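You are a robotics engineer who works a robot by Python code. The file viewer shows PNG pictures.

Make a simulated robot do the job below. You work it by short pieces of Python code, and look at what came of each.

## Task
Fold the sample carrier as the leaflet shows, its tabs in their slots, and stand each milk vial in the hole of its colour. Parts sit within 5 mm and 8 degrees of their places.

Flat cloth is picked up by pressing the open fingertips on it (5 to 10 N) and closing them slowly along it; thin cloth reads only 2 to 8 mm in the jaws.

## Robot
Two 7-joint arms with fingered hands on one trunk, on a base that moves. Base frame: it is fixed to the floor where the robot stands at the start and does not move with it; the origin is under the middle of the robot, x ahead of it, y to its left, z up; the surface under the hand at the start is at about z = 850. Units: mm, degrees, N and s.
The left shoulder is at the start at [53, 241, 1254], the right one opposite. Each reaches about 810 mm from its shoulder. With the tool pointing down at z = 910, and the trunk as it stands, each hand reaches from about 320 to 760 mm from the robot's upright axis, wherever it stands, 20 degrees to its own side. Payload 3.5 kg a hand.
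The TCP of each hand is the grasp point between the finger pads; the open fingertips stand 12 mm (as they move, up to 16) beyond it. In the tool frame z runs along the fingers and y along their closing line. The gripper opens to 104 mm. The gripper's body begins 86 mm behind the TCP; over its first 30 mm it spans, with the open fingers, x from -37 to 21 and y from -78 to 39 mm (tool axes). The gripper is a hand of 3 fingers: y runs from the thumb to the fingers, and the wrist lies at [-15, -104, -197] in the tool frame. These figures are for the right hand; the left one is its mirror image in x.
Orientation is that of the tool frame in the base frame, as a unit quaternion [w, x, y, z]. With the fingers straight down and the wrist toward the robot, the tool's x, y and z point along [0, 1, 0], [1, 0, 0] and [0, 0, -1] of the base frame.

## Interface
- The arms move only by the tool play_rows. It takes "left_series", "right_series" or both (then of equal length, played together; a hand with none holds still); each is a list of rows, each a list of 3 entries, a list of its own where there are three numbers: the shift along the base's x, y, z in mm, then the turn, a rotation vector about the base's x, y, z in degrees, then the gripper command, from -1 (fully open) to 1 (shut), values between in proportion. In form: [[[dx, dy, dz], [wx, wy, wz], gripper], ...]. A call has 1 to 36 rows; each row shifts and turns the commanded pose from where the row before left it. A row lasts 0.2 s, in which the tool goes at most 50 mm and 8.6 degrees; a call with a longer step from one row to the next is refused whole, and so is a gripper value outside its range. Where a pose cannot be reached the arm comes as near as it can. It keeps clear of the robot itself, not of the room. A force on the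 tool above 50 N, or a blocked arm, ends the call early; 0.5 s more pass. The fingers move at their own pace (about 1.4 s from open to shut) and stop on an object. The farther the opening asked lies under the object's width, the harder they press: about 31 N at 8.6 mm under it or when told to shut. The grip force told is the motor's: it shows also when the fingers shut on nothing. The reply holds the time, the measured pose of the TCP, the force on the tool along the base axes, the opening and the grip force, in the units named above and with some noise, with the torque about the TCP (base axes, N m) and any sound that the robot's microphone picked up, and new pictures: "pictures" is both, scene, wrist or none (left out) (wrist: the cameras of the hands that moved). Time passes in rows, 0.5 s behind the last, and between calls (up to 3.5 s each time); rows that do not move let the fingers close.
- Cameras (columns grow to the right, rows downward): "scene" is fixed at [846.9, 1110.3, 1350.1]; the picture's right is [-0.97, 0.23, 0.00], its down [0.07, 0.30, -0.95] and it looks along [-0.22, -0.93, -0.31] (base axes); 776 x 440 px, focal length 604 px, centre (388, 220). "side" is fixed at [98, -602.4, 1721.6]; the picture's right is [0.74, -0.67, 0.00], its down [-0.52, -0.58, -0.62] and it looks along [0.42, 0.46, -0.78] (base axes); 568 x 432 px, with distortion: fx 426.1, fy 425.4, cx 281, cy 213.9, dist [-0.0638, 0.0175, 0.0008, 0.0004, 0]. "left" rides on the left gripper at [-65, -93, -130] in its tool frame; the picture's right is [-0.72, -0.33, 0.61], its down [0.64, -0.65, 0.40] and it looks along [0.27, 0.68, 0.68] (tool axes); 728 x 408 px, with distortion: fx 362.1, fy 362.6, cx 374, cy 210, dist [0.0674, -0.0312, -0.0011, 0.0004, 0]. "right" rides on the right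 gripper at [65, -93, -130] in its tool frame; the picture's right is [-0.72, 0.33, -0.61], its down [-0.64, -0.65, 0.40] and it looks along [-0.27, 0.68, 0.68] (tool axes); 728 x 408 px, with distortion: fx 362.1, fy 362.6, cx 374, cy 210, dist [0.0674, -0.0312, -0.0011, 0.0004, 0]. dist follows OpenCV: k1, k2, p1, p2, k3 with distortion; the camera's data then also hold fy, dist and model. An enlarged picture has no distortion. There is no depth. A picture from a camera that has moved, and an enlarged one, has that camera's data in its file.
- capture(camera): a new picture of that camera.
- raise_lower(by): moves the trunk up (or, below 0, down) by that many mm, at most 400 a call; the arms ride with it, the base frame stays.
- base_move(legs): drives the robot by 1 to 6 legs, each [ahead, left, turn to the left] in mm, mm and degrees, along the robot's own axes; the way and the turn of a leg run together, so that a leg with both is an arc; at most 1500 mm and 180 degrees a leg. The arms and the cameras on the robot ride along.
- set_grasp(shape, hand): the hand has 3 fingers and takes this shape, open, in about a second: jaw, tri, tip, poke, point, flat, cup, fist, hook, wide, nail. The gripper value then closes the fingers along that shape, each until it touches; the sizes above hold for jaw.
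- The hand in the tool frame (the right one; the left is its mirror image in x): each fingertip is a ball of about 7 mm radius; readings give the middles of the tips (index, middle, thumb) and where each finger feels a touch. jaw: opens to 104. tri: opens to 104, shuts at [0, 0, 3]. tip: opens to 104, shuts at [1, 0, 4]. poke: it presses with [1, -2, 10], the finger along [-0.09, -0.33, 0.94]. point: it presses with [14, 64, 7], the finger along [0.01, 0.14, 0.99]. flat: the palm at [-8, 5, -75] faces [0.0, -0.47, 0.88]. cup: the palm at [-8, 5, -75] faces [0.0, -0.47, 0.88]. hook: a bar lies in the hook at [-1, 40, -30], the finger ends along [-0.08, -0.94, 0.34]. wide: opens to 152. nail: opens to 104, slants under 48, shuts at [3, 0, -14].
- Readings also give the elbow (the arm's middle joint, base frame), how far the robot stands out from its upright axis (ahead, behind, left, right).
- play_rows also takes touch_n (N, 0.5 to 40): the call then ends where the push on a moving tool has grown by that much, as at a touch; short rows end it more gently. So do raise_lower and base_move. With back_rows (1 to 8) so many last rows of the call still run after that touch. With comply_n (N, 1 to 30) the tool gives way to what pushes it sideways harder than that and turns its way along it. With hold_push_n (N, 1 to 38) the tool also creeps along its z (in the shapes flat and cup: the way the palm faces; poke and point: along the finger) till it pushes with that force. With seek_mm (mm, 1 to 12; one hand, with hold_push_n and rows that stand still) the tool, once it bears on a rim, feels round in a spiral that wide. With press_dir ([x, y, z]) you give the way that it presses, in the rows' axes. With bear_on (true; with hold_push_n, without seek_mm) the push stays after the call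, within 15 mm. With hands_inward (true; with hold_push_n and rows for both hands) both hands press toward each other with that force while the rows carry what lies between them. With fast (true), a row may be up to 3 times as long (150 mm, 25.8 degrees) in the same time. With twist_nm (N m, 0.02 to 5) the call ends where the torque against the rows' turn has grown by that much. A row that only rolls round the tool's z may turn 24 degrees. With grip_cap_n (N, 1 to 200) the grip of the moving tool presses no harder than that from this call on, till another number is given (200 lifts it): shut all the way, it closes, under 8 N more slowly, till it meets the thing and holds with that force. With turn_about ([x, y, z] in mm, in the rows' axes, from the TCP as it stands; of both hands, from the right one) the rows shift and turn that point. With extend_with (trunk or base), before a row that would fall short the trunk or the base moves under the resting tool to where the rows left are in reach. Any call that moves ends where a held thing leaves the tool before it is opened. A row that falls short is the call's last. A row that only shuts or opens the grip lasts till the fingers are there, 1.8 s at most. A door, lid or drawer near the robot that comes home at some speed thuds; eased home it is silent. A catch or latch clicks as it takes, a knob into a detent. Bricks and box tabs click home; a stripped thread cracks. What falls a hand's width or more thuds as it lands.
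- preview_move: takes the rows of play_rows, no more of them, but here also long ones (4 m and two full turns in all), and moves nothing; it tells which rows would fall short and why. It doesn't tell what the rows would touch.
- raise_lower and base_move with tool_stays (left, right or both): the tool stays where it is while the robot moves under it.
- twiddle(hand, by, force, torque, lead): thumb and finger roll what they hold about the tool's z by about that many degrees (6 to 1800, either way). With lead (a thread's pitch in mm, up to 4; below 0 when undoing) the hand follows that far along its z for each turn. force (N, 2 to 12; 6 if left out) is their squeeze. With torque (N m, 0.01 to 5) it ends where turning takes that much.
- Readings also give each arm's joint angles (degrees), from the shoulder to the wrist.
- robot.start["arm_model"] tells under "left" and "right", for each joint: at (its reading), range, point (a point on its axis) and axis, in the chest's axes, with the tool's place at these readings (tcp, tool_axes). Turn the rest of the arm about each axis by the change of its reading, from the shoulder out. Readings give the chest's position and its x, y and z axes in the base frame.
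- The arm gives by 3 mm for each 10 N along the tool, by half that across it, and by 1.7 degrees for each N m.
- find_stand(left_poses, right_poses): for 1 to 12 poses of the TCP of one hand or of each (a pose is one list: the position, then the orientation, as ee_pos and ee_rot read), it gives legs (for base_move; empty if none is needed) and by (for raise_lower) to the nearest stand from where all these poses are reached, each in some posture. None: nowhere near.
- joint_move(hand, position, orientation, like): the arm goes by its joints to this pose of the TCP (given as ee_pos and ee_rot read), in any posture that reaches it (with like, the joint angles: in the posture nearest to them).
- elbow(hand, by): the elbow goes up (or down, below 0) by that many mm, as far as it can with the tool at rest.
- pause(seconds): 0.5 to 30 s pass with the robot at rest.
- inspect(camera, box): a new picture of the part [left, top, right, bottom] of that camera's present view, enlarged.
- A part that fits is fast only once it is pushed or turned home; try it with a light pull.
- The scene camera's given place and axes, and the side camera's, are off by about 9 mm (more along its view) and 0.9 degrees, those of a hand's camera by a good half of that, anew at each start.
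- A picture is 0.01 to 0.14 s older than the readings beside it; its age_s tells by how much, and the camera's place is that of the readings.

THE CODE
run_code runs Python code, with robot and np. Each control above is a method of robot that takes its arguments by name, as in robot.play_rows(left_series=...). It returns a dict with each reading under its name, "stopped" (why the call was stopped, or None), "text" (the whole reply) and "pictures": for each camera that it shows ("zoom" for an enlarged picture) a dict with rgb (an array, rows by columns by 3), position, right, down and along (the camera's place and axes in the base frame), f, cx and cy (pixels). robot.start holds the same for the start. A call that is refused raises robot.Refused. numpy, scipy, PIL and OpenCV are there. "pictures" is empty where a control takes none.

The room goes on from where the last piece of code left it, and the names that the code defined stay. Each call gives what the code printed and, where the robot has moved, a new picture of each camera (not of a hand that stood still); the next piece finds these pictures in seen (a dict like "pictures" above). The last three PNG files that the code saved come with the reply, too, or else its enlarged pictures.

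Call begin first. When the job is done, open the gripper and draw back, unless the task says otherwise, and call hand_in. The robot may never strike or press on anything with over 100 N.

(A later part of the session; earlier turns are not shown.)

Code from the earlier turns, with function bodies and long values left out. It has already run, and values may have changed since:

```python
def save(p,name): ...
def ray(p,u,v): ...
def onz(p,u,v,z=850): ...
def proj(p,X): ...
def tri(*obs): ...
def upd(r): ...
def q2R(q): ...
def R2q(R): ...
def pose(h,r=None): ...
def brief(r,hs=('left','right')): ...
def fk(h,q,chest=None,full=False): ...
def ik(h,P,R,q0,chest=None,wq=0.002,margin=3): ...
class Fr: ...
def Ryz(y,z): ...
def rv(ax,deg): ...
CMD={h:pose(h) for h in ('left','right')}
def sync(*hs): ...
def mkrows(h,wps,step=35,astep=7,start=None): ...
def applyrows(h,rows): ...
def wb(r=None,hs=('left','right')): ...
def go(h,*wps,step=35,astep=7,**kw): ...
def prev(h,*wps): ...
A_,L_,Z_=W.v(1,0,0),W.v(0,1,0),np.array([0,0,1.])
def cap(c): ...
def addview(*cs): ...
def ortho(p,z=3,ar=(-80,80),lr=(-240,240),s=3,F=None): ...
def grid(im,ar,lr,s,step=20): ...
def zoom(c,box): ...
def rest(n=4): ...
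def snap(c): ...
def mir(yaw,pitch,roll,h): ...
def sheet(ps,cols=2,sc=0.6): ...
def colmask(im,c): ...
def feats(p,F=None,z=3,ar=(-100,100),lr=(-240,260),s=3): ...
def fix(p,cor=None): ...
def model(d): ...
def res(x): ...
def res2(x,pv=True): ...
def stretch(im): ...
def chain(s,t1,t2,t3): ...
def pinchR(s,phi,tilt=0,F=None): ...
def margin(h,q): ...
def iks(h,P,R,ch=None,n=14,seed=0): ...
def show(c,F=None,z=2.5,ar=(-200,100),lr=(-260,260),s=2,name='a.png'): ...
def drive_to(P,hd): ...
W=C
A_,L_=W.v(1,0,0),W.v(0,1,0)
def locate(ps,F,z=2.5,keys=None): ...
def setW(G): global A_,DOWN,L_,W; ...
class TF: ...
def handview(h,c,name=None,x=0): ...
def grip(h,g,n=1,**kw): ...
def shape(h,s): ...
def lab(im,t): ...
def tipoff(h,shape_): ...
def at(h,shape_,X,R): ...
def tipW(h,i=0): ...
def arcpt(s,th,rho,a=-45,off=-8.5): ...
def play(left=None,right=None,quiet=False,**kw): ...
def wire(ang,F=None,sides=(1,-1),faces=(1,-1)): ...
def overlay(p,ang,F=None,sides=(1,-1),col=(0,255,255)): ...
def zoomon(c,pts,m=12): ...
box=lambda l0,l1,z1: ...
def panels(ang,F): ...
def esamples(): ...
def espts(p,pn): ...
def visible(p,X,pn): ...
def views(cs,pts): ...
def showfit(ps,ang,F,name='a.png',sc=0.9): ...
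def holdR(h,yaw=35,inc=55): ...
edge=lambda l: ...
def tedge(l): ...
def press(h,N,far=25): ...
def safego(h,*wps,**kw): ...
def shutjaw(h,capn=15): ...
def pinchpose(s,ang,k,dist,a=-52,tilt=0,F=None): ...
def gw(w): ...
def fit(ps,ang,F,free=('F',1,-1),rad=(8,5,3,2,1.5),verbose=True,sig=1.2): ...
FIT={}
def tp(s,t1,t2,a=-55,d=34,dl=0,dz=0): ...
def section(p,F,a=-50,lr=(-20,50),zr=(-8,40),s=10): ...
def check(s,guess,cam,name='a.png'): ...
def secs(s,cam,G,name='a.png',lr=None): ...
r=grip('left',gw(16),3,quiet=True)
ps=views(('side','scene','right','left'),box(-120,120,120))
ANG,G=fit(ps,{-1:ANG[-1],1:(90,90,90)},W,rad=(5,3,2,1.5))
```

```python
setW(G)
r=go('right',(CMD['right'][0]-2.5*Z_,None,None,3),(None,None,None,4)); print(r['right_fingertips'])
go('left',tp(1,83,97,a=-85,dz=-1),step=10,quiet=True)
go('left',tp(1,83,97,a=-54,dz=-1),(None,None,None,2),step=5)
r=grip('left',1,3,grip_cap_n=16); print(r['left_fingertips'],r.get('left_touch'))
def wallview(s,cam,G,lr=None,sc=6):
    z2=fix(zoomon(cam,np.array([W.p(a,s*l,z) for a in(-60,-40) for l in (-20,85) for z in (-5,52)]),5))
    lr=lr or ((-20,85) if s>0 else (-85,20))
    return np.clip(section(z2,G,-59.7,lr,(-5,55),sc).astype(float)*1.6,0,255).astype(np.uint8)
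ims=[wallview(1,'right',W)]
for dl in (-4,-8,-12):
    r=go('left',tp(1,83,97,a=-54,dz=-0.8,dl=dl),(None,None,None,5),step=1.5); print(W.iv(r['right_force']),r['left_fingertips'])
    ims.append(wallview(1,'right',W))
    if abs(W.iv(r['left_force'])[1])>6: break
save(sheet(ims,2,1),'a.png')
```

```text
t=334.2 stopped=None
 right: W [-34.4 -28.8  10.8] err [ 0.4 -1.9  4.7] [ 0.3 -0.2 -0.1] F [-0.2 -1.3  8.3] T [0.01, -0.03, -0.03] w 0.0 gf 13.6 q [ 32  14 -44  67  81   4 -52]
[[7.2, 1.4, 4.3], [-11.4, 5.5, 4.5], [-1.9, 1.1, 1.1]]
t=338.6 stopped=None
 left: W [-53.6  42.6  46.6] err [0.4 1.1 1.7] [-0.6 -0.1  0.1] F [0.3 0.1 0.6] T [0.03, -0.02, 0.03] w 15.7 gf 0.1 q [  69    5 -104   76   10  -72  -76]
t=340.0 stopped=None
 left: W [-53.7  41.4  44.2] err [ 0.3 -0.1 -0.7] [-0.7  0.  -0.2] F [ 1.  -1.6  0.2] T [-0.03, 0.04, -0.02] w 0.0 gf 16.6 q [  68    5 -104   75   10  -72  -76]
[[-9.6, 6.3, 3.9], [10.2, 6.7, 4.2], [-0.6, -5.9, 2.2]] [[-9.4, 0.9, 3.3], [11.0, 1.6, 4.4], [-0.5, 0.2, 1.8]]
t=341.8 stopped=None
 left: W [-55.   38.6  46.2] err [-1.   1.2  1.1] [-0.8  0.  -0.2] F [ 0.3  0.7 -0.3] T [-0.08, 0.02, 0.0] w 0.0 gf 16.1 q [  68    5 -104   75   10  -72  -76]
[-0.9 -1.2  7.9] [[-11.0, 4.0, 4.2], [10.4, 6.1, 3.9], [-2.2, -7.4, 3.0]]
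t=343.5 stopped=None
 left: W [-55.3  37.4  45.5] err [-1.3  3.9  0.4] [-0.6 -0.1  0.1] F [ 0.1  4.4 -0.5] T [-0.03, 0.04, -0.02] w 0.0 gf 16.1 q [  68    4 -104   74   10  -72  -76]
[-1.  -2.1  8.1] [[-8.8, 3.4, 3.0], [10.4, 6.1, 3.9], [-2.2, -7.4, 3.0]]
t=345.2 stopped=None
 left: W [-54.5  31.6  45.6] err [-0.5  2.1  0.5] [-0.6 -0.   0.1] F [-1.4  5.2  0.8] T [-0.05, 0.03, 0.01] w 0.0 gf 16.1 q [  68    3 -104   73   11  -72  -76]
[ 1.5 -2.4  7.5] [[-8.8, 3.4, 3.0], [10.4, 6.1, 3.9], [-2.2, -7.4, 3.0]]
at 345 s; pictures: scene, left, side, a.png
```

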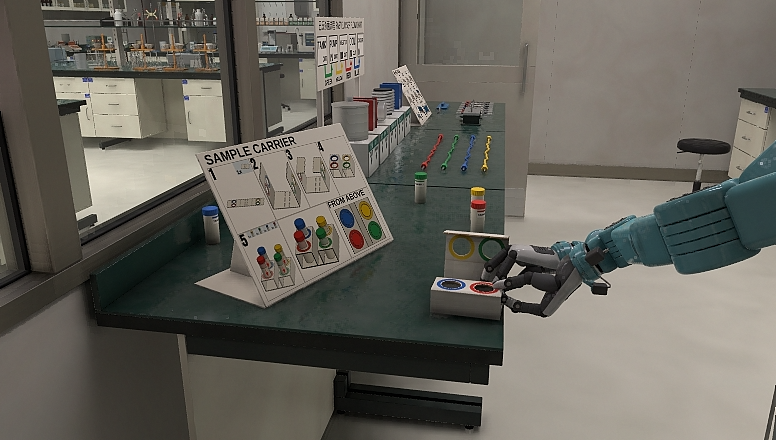

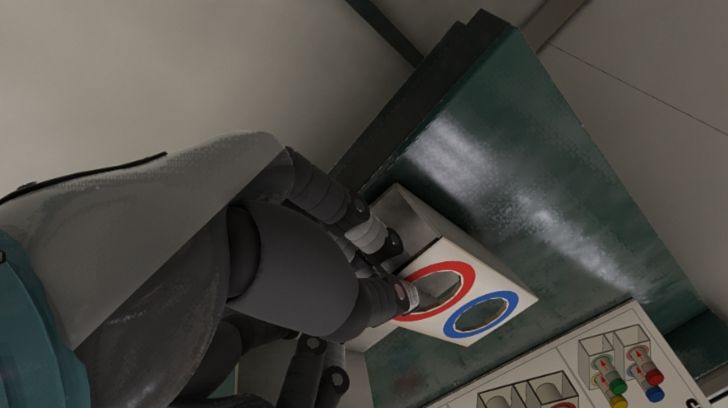

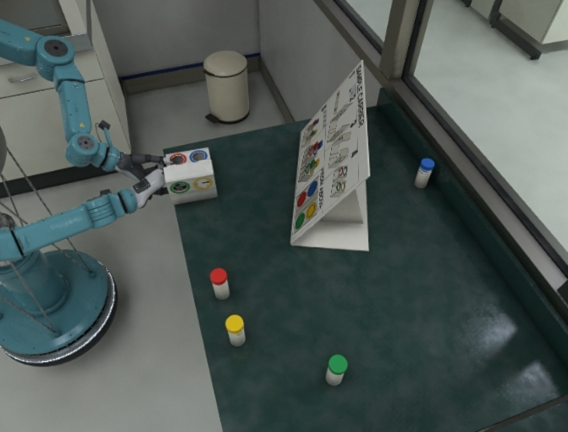

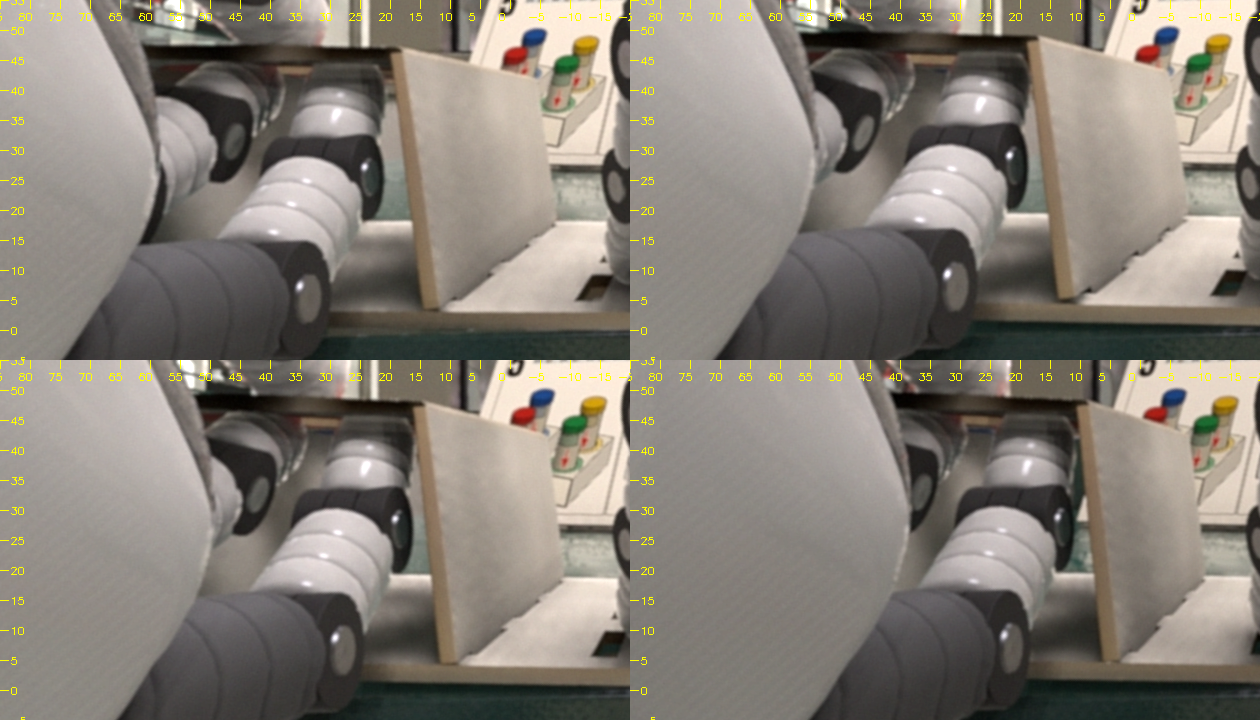

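```python
r=go('left',tp(1,83,97,a=-54,dz=-1,dl=-6),(None,None,None,4),step=1.5)
r=grip('left',gw(16),3,quiet=True)
go('left',(CMD['left'][0]-25*A_,None),step=4,quiet=True)
go('left',(CMD['left'][0]-30*A_+25*Z_+25*L_,None),(None,None,None,3),step=10)
ps=views(('side','scene','right','left'),box(-120,120,120))
ANG,G=fit(ps,ANG,Fr(W.p(0,-4,0),W.hd+1),rad=(8,5,3,2,1.5))
save(wallview(1,'right',G,sc=10),'a.png')
save(zoomon('right',np.array([G.p(a,l,z) for a in(-60,60) for l in (5,20) for z in (0,10)]),3),'b.png')
```

```text
t=347.1 stopped=None
 left: W [-54.7  36.4  46.1] err [-0.7  0.9  1.2] [-0.8 -0.   0.1] F [ 0.4 -0.9 -0.5] T [-0.08, -0.01, 0.02] w 0.0 gf 16.3 q [  68    4 -104   74   10  -72  -76]
t=352.1 stopped=None
 left: W [-109.4   60.9   72. ] err [-0.4  0.4  2.1] [-0.8 -0.  -0.1] F [ 0.3 -0.4  0.8] T [0.01, 0.01, 0.01] w 17.8 gf 0.1 q [  70   11 -106   95    9  -85  -72]
fit: shift [0.9 1. ] turn 0.48 L [81.7 96.7 81.6] R [81.3  2.6 83.2] n [81, 50, 238, 34, 50, 161, 62] med 0.20 tipL [11.   2.6] tipR [-38.3 113.4] offs [[-0.4, 3.5, -1.5], [0.4, -3.8, -0.4], [-0.2, 0.4, 1.1], [0.2, -0.0, 2.2]]
at 352 s; pictures: scene, left, side, a.png, b.png
```

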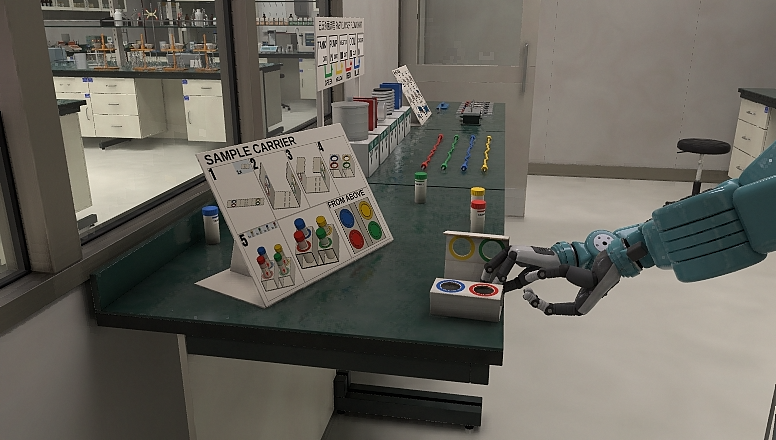

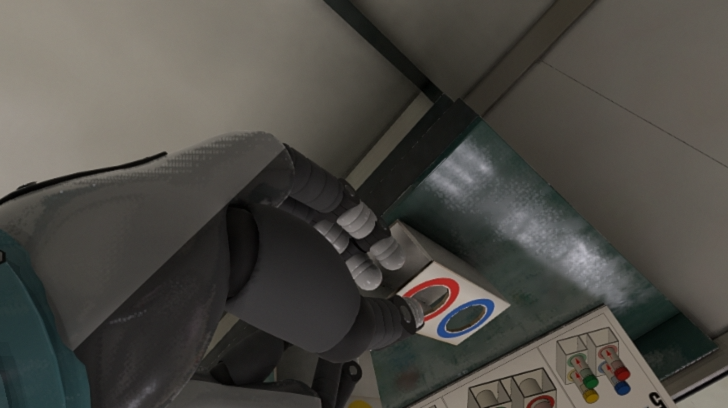

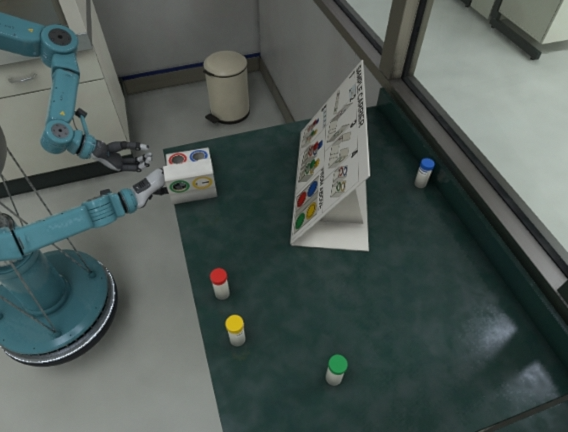

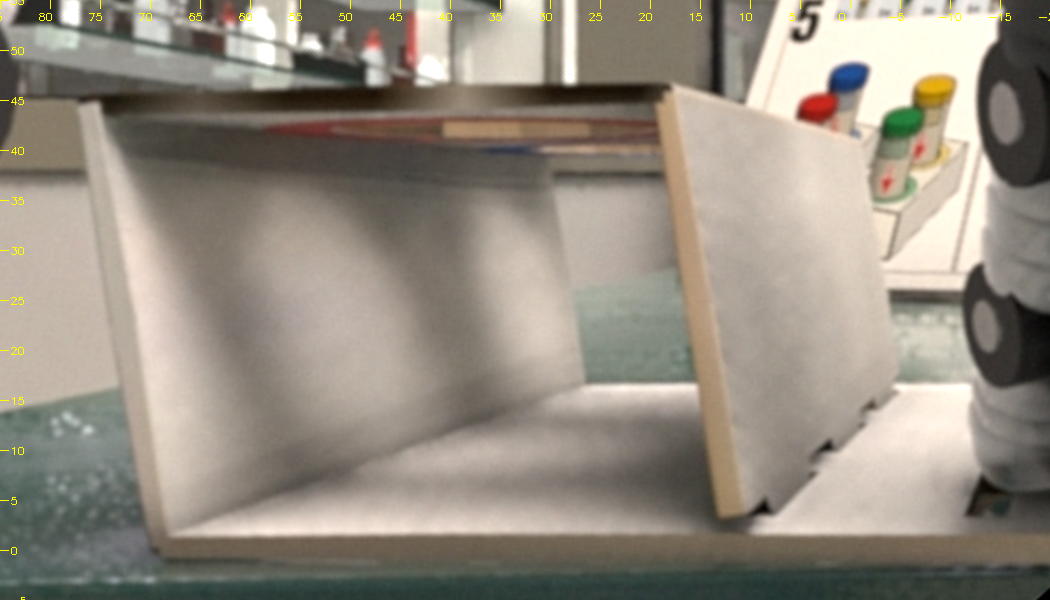

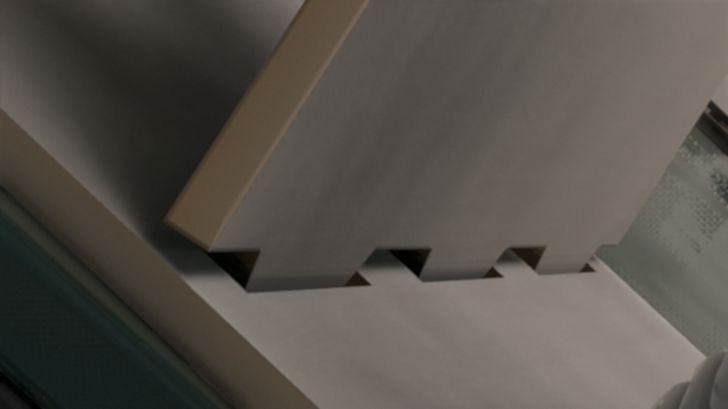

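```python
setW(G)
go('left',tp(1,82,96.5,a=-85,dz=0.3),step=10,quiet=True)
go('left',tp(1,82,96.5,a=-54,dz=0.3),(None,None,None,4),step=5)
r=grip('left',1,4,grip_cap_n=16); print(r['left_fingertips'],r.get('left_touch'))
def wv2(s,cam,G,sc=9):
    lr=(-5,30) if s>0 else (-30,5)
    z2=fix(zoomon(cam,np.array([W.p(a,s*l,z) for a in(-60,-40) for l in (-5,30) for z in (-5,52)]),5))
    return np.clip(section(z2,G,-59.7,lr,(-5,53),sc).astype(float)*1.6,0,255).astype(np.uint8)
ims=[wv2(1,'right',W)]
for dl in (-3,-6,-9):
    r=go('left',tp(1,82,96.5,a=-54,dz=0.4,dl=dl),(None,None,None,6),step=1.5); print(W.iv(r['right_force']),r['left_fingertips'])
    ims.append(wv2(1,'right',W))
    if abs(W.iv(r['left_force'])[1])>4: break
save(sheet(ims,4,1),'a.png')
```

```text
t=356.0 stopped=None
 left: W [-55.3  43.8  48. ] err [-1.3  1.5  1. ] [-0.3  0.  -0. ] F [-0.8  0.4  0.2] T [0.02, 0.03, 0.03] w 17.8 gf 0.1 q [  68    4 -104   75   10  -73  -74]
t=358.0 stopped=None
 left: W [-55.1  44.   47.5] err [-1.1  1.7  0.5] [-0.3  0.1 -0.3] F [ 0.9 -0.6  0.2] T [-0.0, 0.02, -0.01] w 3.4 gf 16.2 q [  68    4 -104   75   11  -73  -74]
[[-5.7, 8.3, 4.0], [10.8, 8.9, 3.5], [0.2, -4.5, 1.9]] [[-6.0, 3.8, 3.8], [11.1, 4.3, 3.1], [-0.9, 1.4, 2.0]]
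t=359.9 stopped=None
 left: W [-55.4  41.8  46.5] err [-1.4  2.5 -0.6] [-0.2  0.   0.1] F [-1.9  3.3 -1.4] T [0.0, 0.0, 0.04] w 3.4 gf 16.2 q [  68    4 -104   74   11  -73  -74]
[ 0.2 -1.2  7.3] [[-6.1, 8.1, 3.1], [10.8, 8.9, 3.5], [0.2, -4.5, 1.9]]
t=361.6 stopped=None
 left: W [-54.5  39.2  47.5] err [-0.5  2.9  0.4] [-0.2  0.1  0. ] F [-0.4  4.   0.4] T [0.04, 0.06, 0.04] w 3.4 gf 15.8 q [  68    3 -104   74   11  -73  -75]
[-0.2 -2.6  8. ] [[-6.1, 8.1, 3.1], [10.8, 8.9, 3.5], [0.2, -4.5, 1.9]]
at 362 s; pictures: scene, left, side, a.png
```

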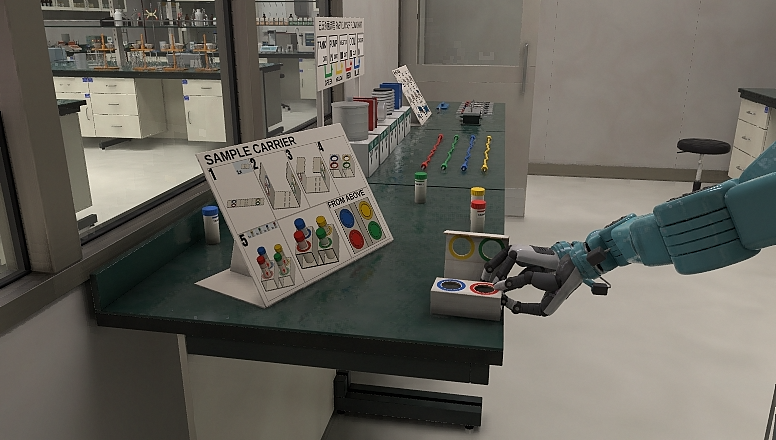

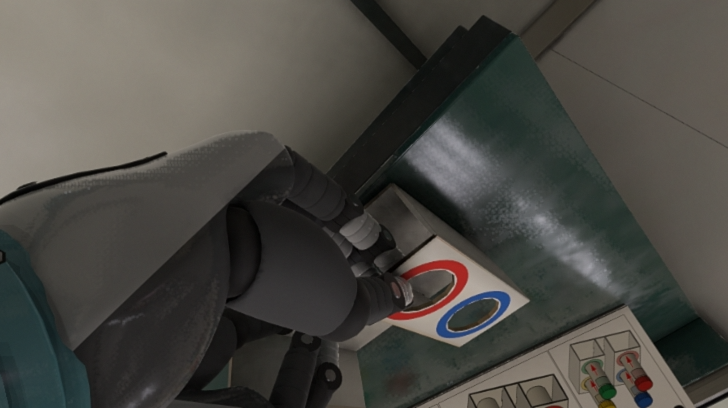

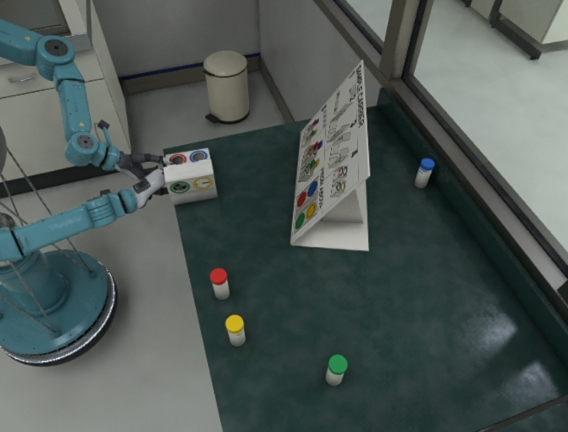

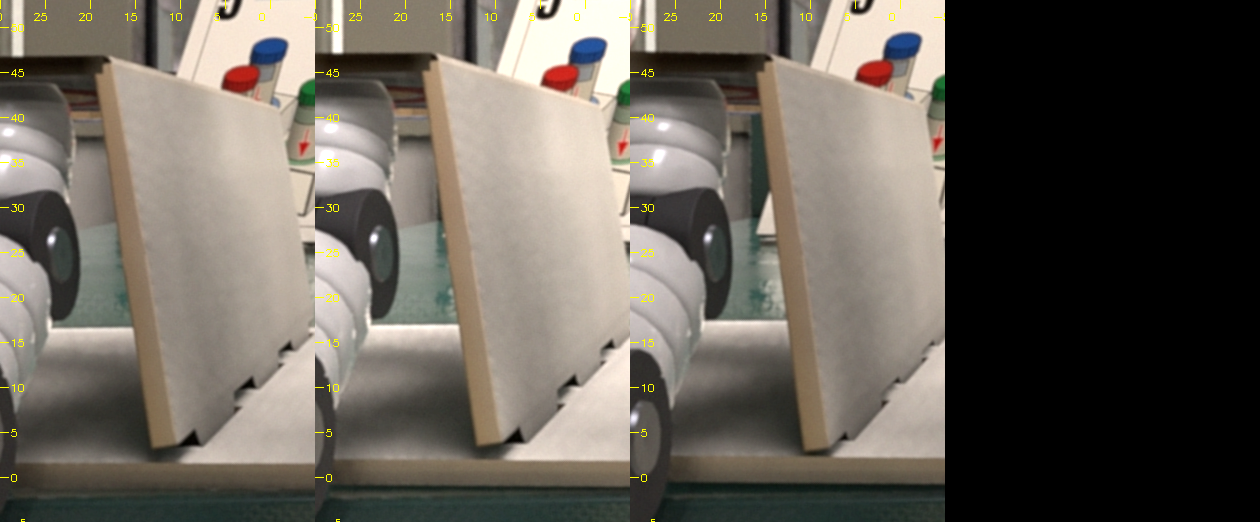

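```python
print([round(tedge(l),1) for l in (70,0,-70)])
for dz in (-2,-4):
    r=go('left',tp(1,82,96.5,a=-54,dz=dz,dl=-6),(None,None,None,5),step=1)
    if r['left_force'][2]>7: break
ims=[wv2(1,'right',W)]
for dl in (-9,-12,-15):
    r=go('left',tp(1,82,96.5,a=-54,dz=dz,dl=dl),(None,None,None,6),step=1); print(W.iv(r['right_force']),r['left_fingertips'])
    ims.append(wv2(1,'right',W))
    if abs(W.iv(r['left_force'])[1])>9: break
save(sheet(ims,4,1),'a.png')
```

```text
[np.float64(-66.6), np.float64(-61.5), np.float64(-56.4)]
t=363.3 stopped=None
 left: W [-54.4  38.7  46.7] err [-0.4  2.4  2. ] [-0.6 -0.2  0.2] F [-1.7  4.9  1.1] T [0.02, 0.02, 0.08] w 3.4 gf 15.8 q [  68    3 -104   73   10  -73  -74]
t=364.8 stopped=None
 left: W [-54.   38.1  44.8] err [-0.   1.8  2.1] [-0.6 -0.4  0.3] F [-0.7  2.   3.7] T [0.0, 0.01, 0.0] w 3.6 gf 16.2 q [  68    3 -104   73   10  -72  -74]
t=366.7 stopped=None
 left: W [-54.   36.3  46.1] err [0.  3.  3.4] [-0.6 -0.4  0.3] F [-1.7  5.9  3.8] T [0.04, -0.0, 0.01] w 3.3 gf 15.9 q [  68    2 -104   72   10  -72  -74]
[ 0.9 -2.6  5.2] [[-7.1, 7.2, 2.9], [9.6, 8.1, 2.6], [0.0, -5.2, 1.8]]
t=368.6 stopped=None
 left: W [-54.4  32.9  44.7] err [-0.4  2.6  2. ] [-0.6 -0.4  0.3] F [-1.6  5.2  4.4] T [0.03, 0.01, 0.03] w 3.3 gf 16.2 q [  68    2 -103   71   10  -72  -74]
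[ 1.5 -2.6  5.7] [[-7.1, 7.2, 2.9], [9.6, 8.1, 2.6], [0.0, -5.2, 1.8]]
t=370.5 stopped=None
 left: W [-55.2  29.2  44.4] err [-1.2  1.9  1.7] [-0.6 -0.3  0.3] F [-0.1  3.6  4. ] T [0.02, 0.0, 0.05] w 3.3 gf 16.5 q [  68    1 -103   71   10  -72  -74]
[ 0.3 -2.7  5.8] [[-7.1, 7.2, 2.9], [9.6, 8.1, 2.6], [0.0, -5.2, 1.8]]
at 371 s; pictures: scene, left, side, a.png
```

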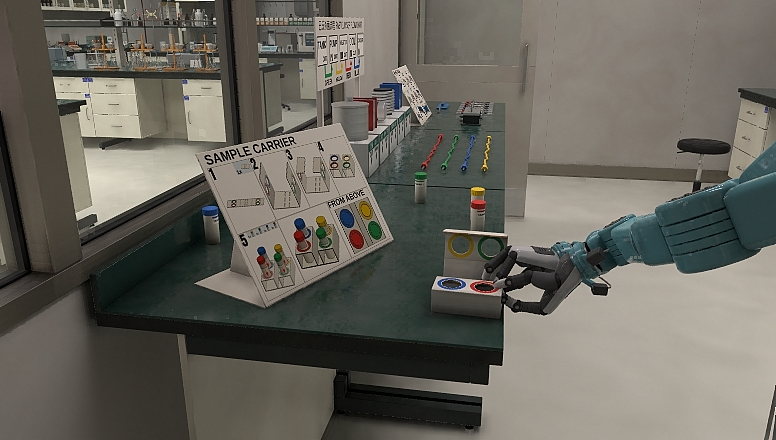

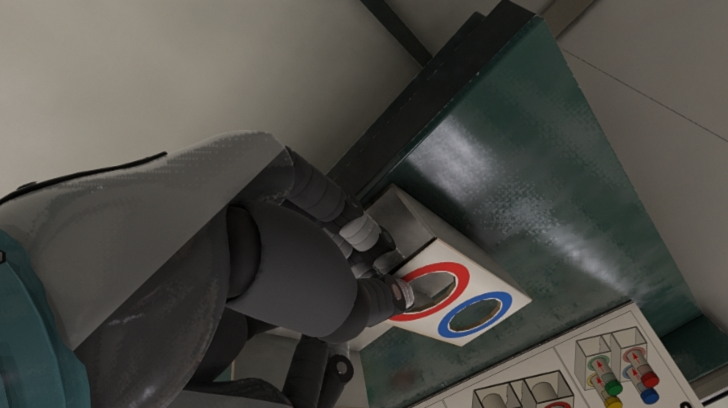

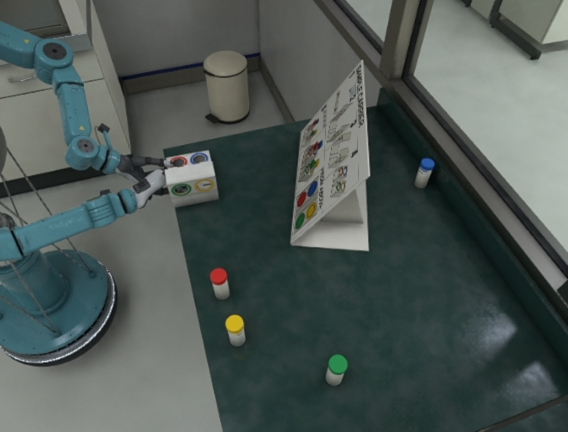

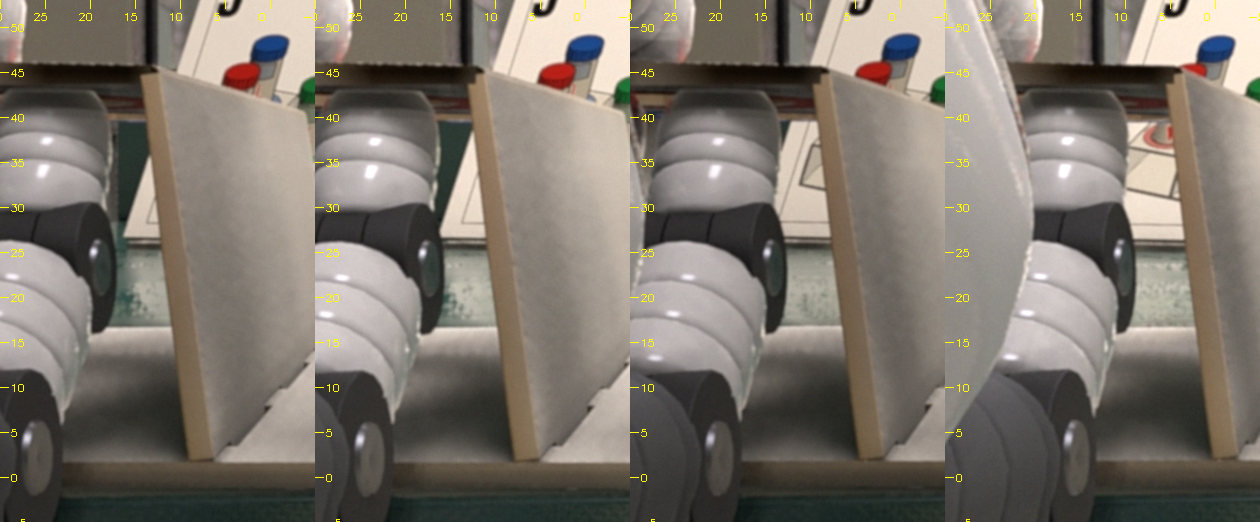

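```python
r=go('left',tp(1,82,96.5,a=-54,dz=-1,dl=-12.5),(None,None,None,5),step=1)
r=go('right',(CMD['right'][0]-1.5*Z_,None,None,3),(None,None,None,4)); print(r['right_fingertips'])
ims=[]
def wv2(s,cam,G,sc=8,c=12):
    lr=(c-18,c+18) if s>0 else (-c-18,-c+18)
    z2=fix(zoomon(cam,np.array([G.p(a,l,z) for a in(-60,-40) for l in lr for z in (-5,56)]),5))
    return np.clip(section(z2,G,-59.7,lr,(-5,58),sc).astype(float)*1.6,0,255).astype(np.uint8)
for dz in (1,3,5,7):
    r=go('left',tp(1,82,96.5,a=-54,dz=dz,dl=-12.5),(None,None,None,6),step=1); print(W.iv(r['right_force']),r['left_fingertips'])
    ims.append(wv2(1,'right',W,c=2))
    if r['left_force'][2]<-4: break
save(sheet(ims,4,1),'a.png')
```

```text
t=372.4 stopped=None
 left: W [-54.6  30.9  45.8] err [-0.6  1.1  0.1] [-0.7 -0.1 -0.1] F [ 0.6 -1.1  0.1] T [0.03, 0.04, 0.05] w 3.3 gf 16.1 q [  68    2 -103   72   10  -72  -74]
t=373.9 stopped=None
 right: W [-35.9 -23.9   9.7] err [ 0.4 -0.9  5.1] [ 0.1 -0.3  0.2] F [-0.9 -0.7  8.8] T [-0.04, -0.05, 0.0] w 0.0 gf 4.4 q [ 33  14 -45  66  80   5 -51]
[[6.6, 1.0, 3.1], [-12.5, 4.4, 5.5], [-2.6, 1.2, 0.9]]
t=375.6 stopped=None
 left: W [-54.1  31.3  47.4] err [-0.1  1.6 -0.3] [-0.7 -0.1  0.2] F [0.3 1.6 0.8] T [0.07, 0.0, 0.01] w 2.7 gf 16.0 q [  68    2 -103   72   11  -73  -75]
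[-2.2 -1.4 10. ] [[-5.9, 8.6, 4.5], [10.3, 9.8, 2.6], [-0.8, -4.3, 1.5]]
t=377.3 stopped=None
 left: W [-56.1  30.2  50.7] err [-2.1  0.5  1. ] [-0.7 -0.1  0.2] F [ 1.2  1.7 -5.2] T [-0.02, 0.04, 0.02] w 3.1 gf 15.3 q [  68    2 -103   72   11  -73  -75]
[-2.6 -1.2 10.7] [[-5.9, 8.6, 4.5], [10.3, 9.8, 2.6], [0.6, -3.3, 2.0]]
at 377 s; pictures: scene, left, side, a.png
```

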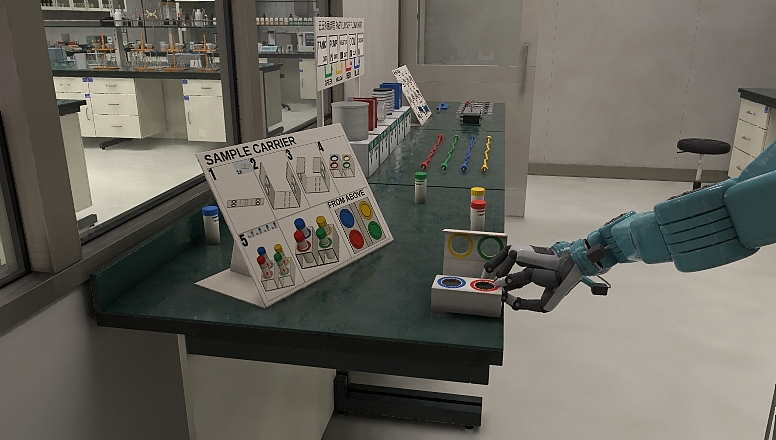

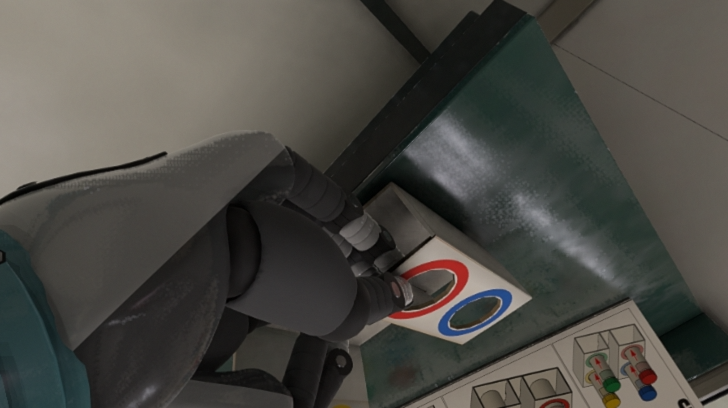

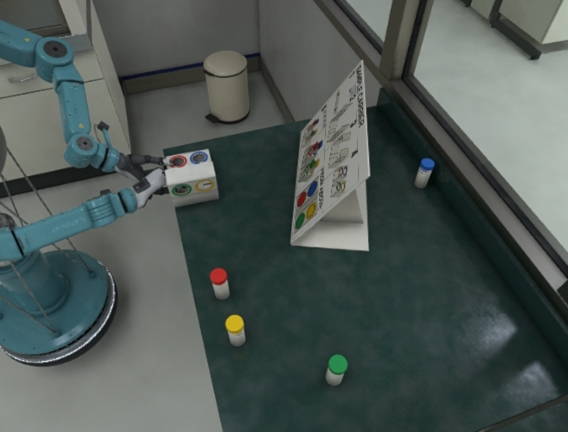

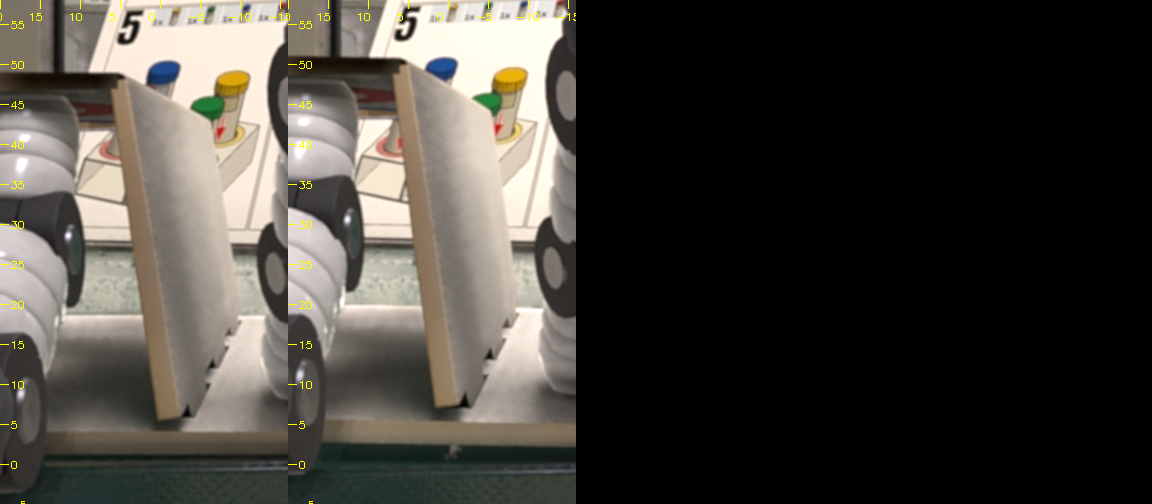

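```python
r=go('left',tp(1,82,96.5,a=-54,dz=0.5,dl=-12.5),(None,None,None,2),step=1,grip_cap_n=28)
r=grip('right',1,2,grip_cap_n=30,quiet=True)
for i in range(3):
    r=go('right',(CMD['right'][0]-1.8*Z_,None,None,3),(None,None,None,4)); print(r['right_fingertips'])
    if r['right_force'][2]>16: break
ims=[]
for dz in (3,5,7,9):
    r=go('left',tp(1,82,96.5,a=-54,dz=dz,dl=-12.5),(None,None,None,6),step=1); print(W.iv(r['right_force']),r['left_fingertips'])
    ims.append(wv2(1,'right',W,c=2))
    if r['left_force'][2]<-11 or 'heard' in r['text']: break
save(sheet(ims,4,1),'a.png')
```

```text
t=378.6 stopped=None
 left: W [-55.4  31.7  48.2] err [-1.4  1.9  1. ] [-0.5 -0.1  0.2] F [-0.8  4.1 -3.9] T [0.02, 0.05, 0.04] w 2.1 gf 27.5 q [  68    2 -103   72   11  -73  -75]
t=380.6 stopped=None
 right: W [-34.8 -24.5   9.4] err [ 1.5 -1.6  6.6] [ 0.1 -0.6 -0.1] F [-2.3 -1.2 12.3] T [-0.04, -0.09, -0.04] w 0.0 gf 5.2 q [ 34  14 -48  66  80   6 -48]
[[7.0, 1.0, 3.2], [-12.5, 4.4, 5.5], [-2.6, 1.2, 0.9]]
t=382.1 stopped=None
 right: W [-34.7 -24.5   9.3] err [ 1.6 -1.5  8.3] [ 0.  -0.7 -0. ] F [-3.9 -1.9 13.9] T [-0.05, -0.07, -0.03] w 0.0 gf 5.1 q [ 34  15 -48  66  80   7 -48]
[[7.0, 1.0, 3.2], [-12.5, 4.4, 5.5], [-2.6, 1.2, 0.9]]
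t=383.7 stopped=None
 right: W [-34.1 -24.5   8.3] err [ 2.2 -1.5  9.1] [ 0.1 -0.9 -0. ] F [-6.4 -1.6 16.4] T [-0.11, -0.09, -0.05] w 0.0 gf 4.2 q [ 35  15 -50  65  79   8 -46]
[[7.0, 1.0, 3.2], [-12.5, 4.4, 5.5], [-2.6, 1.2, 0.9]]
t=385.6 stopped=None
 left: W [-54.1  29.6  50.8] err [-0.1 -0.1  1.1] [-0.9 -0.2 -0.1] F [ 1.5 -0.8 -1.5] T [-0.11, 0.03, 0.02] w 1.8 gf 28.2 q [  68    2 -103   72   11  -73  -75]
[-5.5 -1.3 16.4] [[-6.0, 7.5, 3.4], [10.6, 6.8, 3.5], [-1.9, -3.5, 1.6]]
t=387.3 stopped=None
 left: W [-54.3  30.3  54.2] err [-0.3  0.5  2.5] [-0.8 -0.1  0.1] F [ 1.5 -0.9 -2.7] T [-0.12, 0.01, 0.02] w 2.1 gf 28.2 q [  68    2 -103   73   11  -73  -75]
[-5.7 -1.3 17.4] [[-6.0, 7.5, 3.4], [11.1, 6.3, 2.0], [-1.9, -3.5, 1.6]]
t=389.0 stopped=None
 left: W [-55.1  29.8  54.8] err [-1.1  0.   1.1] [-0.9 -0.1  0. ] F [ 2.8 -0.4 -4.6] T [-0.13, 0.02, 0.03] w 2.0 gf 28.6 q [  68    2 -103   73   11  -73  -75]
[-6.6 -1.7 18.2] [[-6.0, 7.5, 3.4], [11.2, 5.8, 2.3], [-1.9, -3.5, 1.6]]
t=390.7 stopped=None
 left: W [-53.7  30.   56.9] err [0.3 0.2 1.2] [-1.  -0.1  0.2] F [ 1.  -0.1 -5.6] T [-0.21, 0.05, 0.0] w 1.7 gf 27.9 q [  69    2 -102   74   11  -73  -75]
[-4.6 -1.5 16.5] [[-7.5, 8.3, 4.2], [10.5, 5.2, 2.8], [-2.2, -4.2, 2.1]]
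at 391 s; pictures: scene, left, side, a.png
```

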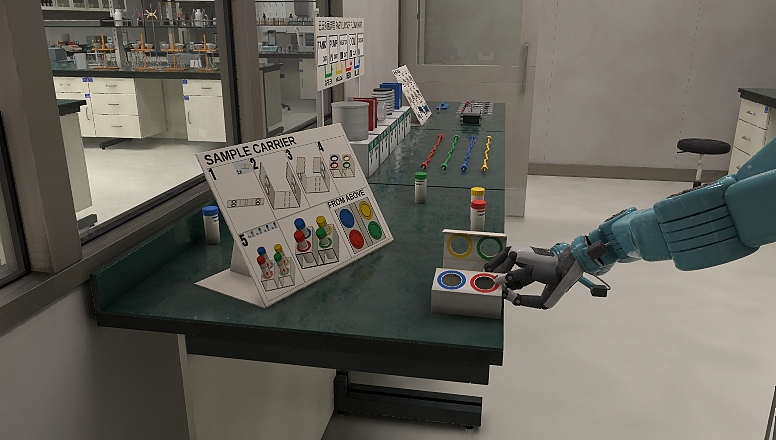

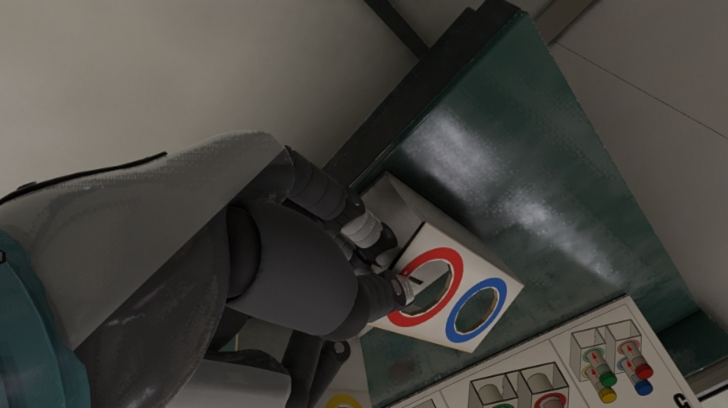

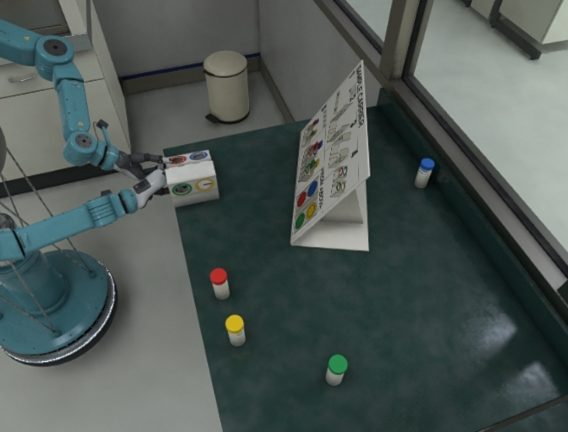

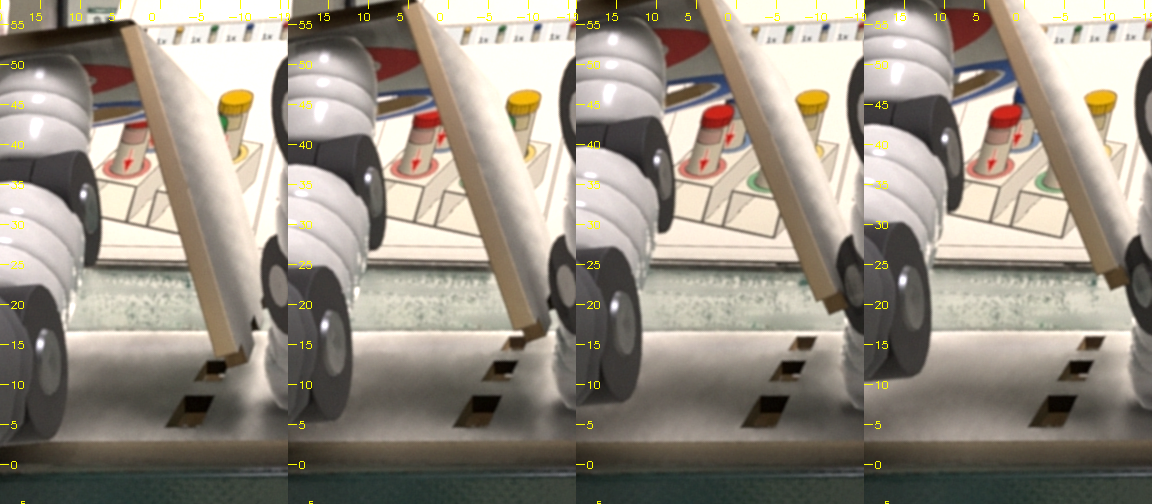

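```python
r=go('right',(CMD['right'][0]+5.5*Z_,None,None,4),(None,None,None,4),grip_cap_n=15)
r=go('left',tp(1,78,84,a=-54,dz=0,dl=-13.5),(None,None,None,4),step=2,astep=3,grip_cap_n=16)
ps=views(('side','scene','right','left'),box(-120,120,120))
ANG,G=fit(ps,{-1:ANG[-1],1:(80,80,81)},Fr(W.p(1,-13,0),W.hd+0.5),rad=(12,8,5,3,2,1.5))
showfit(FIT['ps'],ANG,G); print(r['left_fingertips'],r.get('left_touch'),G.inv(pose('left')[0]),G.inv(pose('right')[0]))
```

```text
t=392.4 stopped=None
 right: W [-34.1 -24.3   8.8] err [ 2.2 -1.3  4.1] [ 0.2 -0.2  0. ] F [ 0.1 -0.8  9.2] T [-0.03, -0.04, -0.02] w 0.0 gf 4.8 q [ 33  14 -46  66  80   5 -50]
t=394.5 stopped=None
 left: W [-54.3  33.8  58.2] err [-0.3  0.3  2.4] [-0.6 -0.1  0. ] F [ 0.4 -0.3 -1.1] T [-0.07, 0.02, -0.01] w 2.4 gf 15.8 q [  67    9 -100   80    4  -65  -62]
fit: shift [1.1 2.7] turn 1.72 L [83.8 74.7 94.7] R [81.3  2.6 82.6] n [72, 18, 251, 25, 35, 193, 66] med 0.19 tipL [ 8.1 23.4] tipR [-38.3 113.8] offs [[-0.3, 3.0, -1.7], [-0.2, -2.9, 0.6], [-0.8, -0.0, 0.8], [1.3, -0.1, 1.5]]
[[-5.7, 7.0, 2.0], [11.6, 8.3, 2.6], [0.8, -4.5, 2.2]] [[-6.8, 3.1, 2.3], [12.0, 2.3, 2.5], [2.1, 0.7, 1.3]] [-54.7  46.3  58.2] [-36.9 -12.5   8.5]
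at 395 s; pictures: scene, left, side, a.png
```

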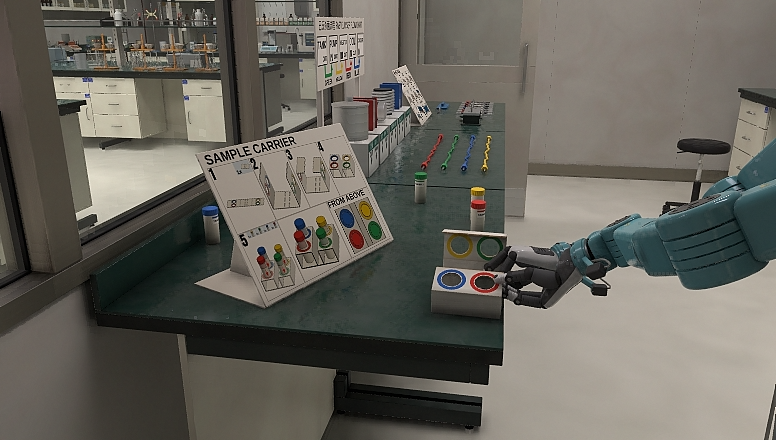

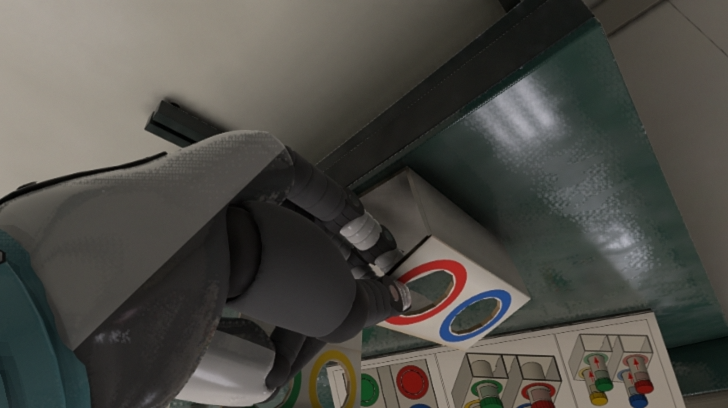

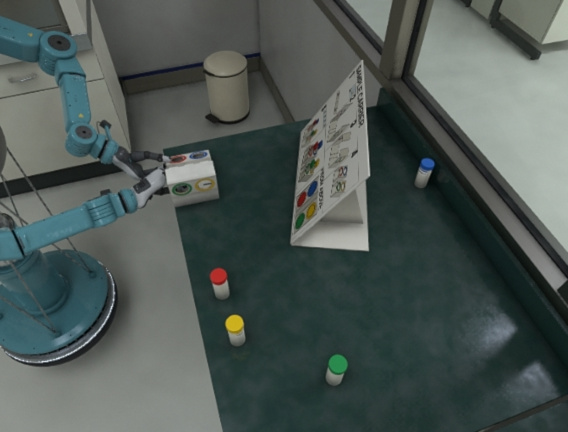

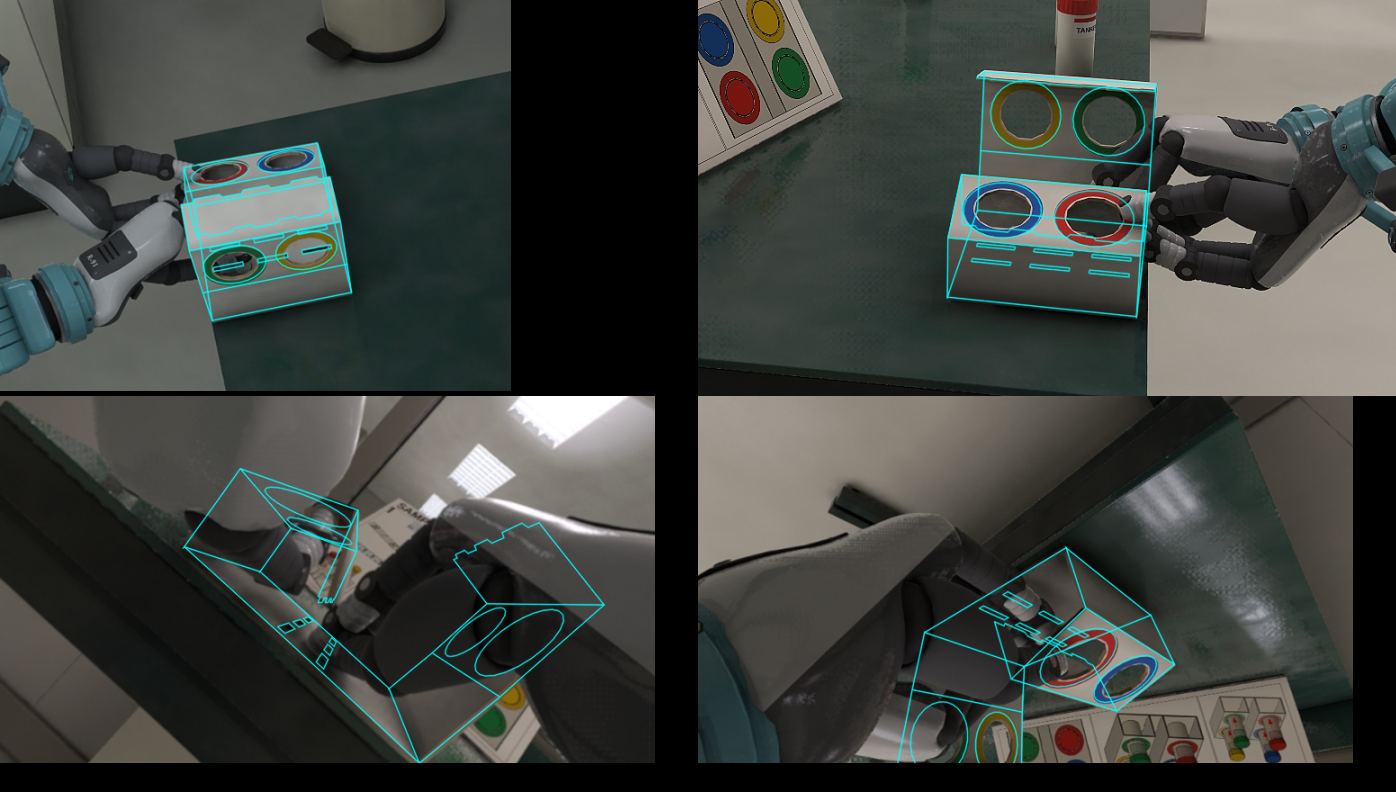

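```python
setW(G)
r=go('left',tp(1,74,92,a=-54.5,d=32,dz=-1),tp(1,72,104,a=-54.5,d=32,dz=-1),(None,None,None,4),step=2,astep=2)
def wv3(s,cam,G,sc=10,c=14,w=20):
    lr=(c-w,c+w) if s>0 else (-c-w,-c+w)
    z2=fix(zoomon(cam,np.array([G.p(a,l,z) for a in(-60,-40) for l in lr for z in (-5,56)]),5))
    im=section(z2,G,-59.7,lr,(-4,56),sc); im2=section(z2,G,-51,lr,(-4,12),sc)
    return np.clip(np.vstack([im,im2]).astype(float)*1.6,0,255).astype(np.uint8)
save(wv3(1,'right',W),'a.png'); print(r['left_fingertips'],W.iv(r['right_force']))
```

```text
t=397.5 stopped=None
 left: W [-54.4  51.3  46.9] err [ 0.1 -0.7  1.6] [-0.5 -0.2  0. ] F [-1.  -1.2  0.7] T [0.01, 0.02, -0.04] w 2.5 gf 16.3 q [  67    3 -103   73   10  -73  -72]
[[-4.6, 6.8, 2.9], [11.6, 8.3, 2.6], [1.4, -5.3, 1.3]] [ 1.1 -0.2  7.4]
at 398 s; pictures: scene, left, side, a.png
```

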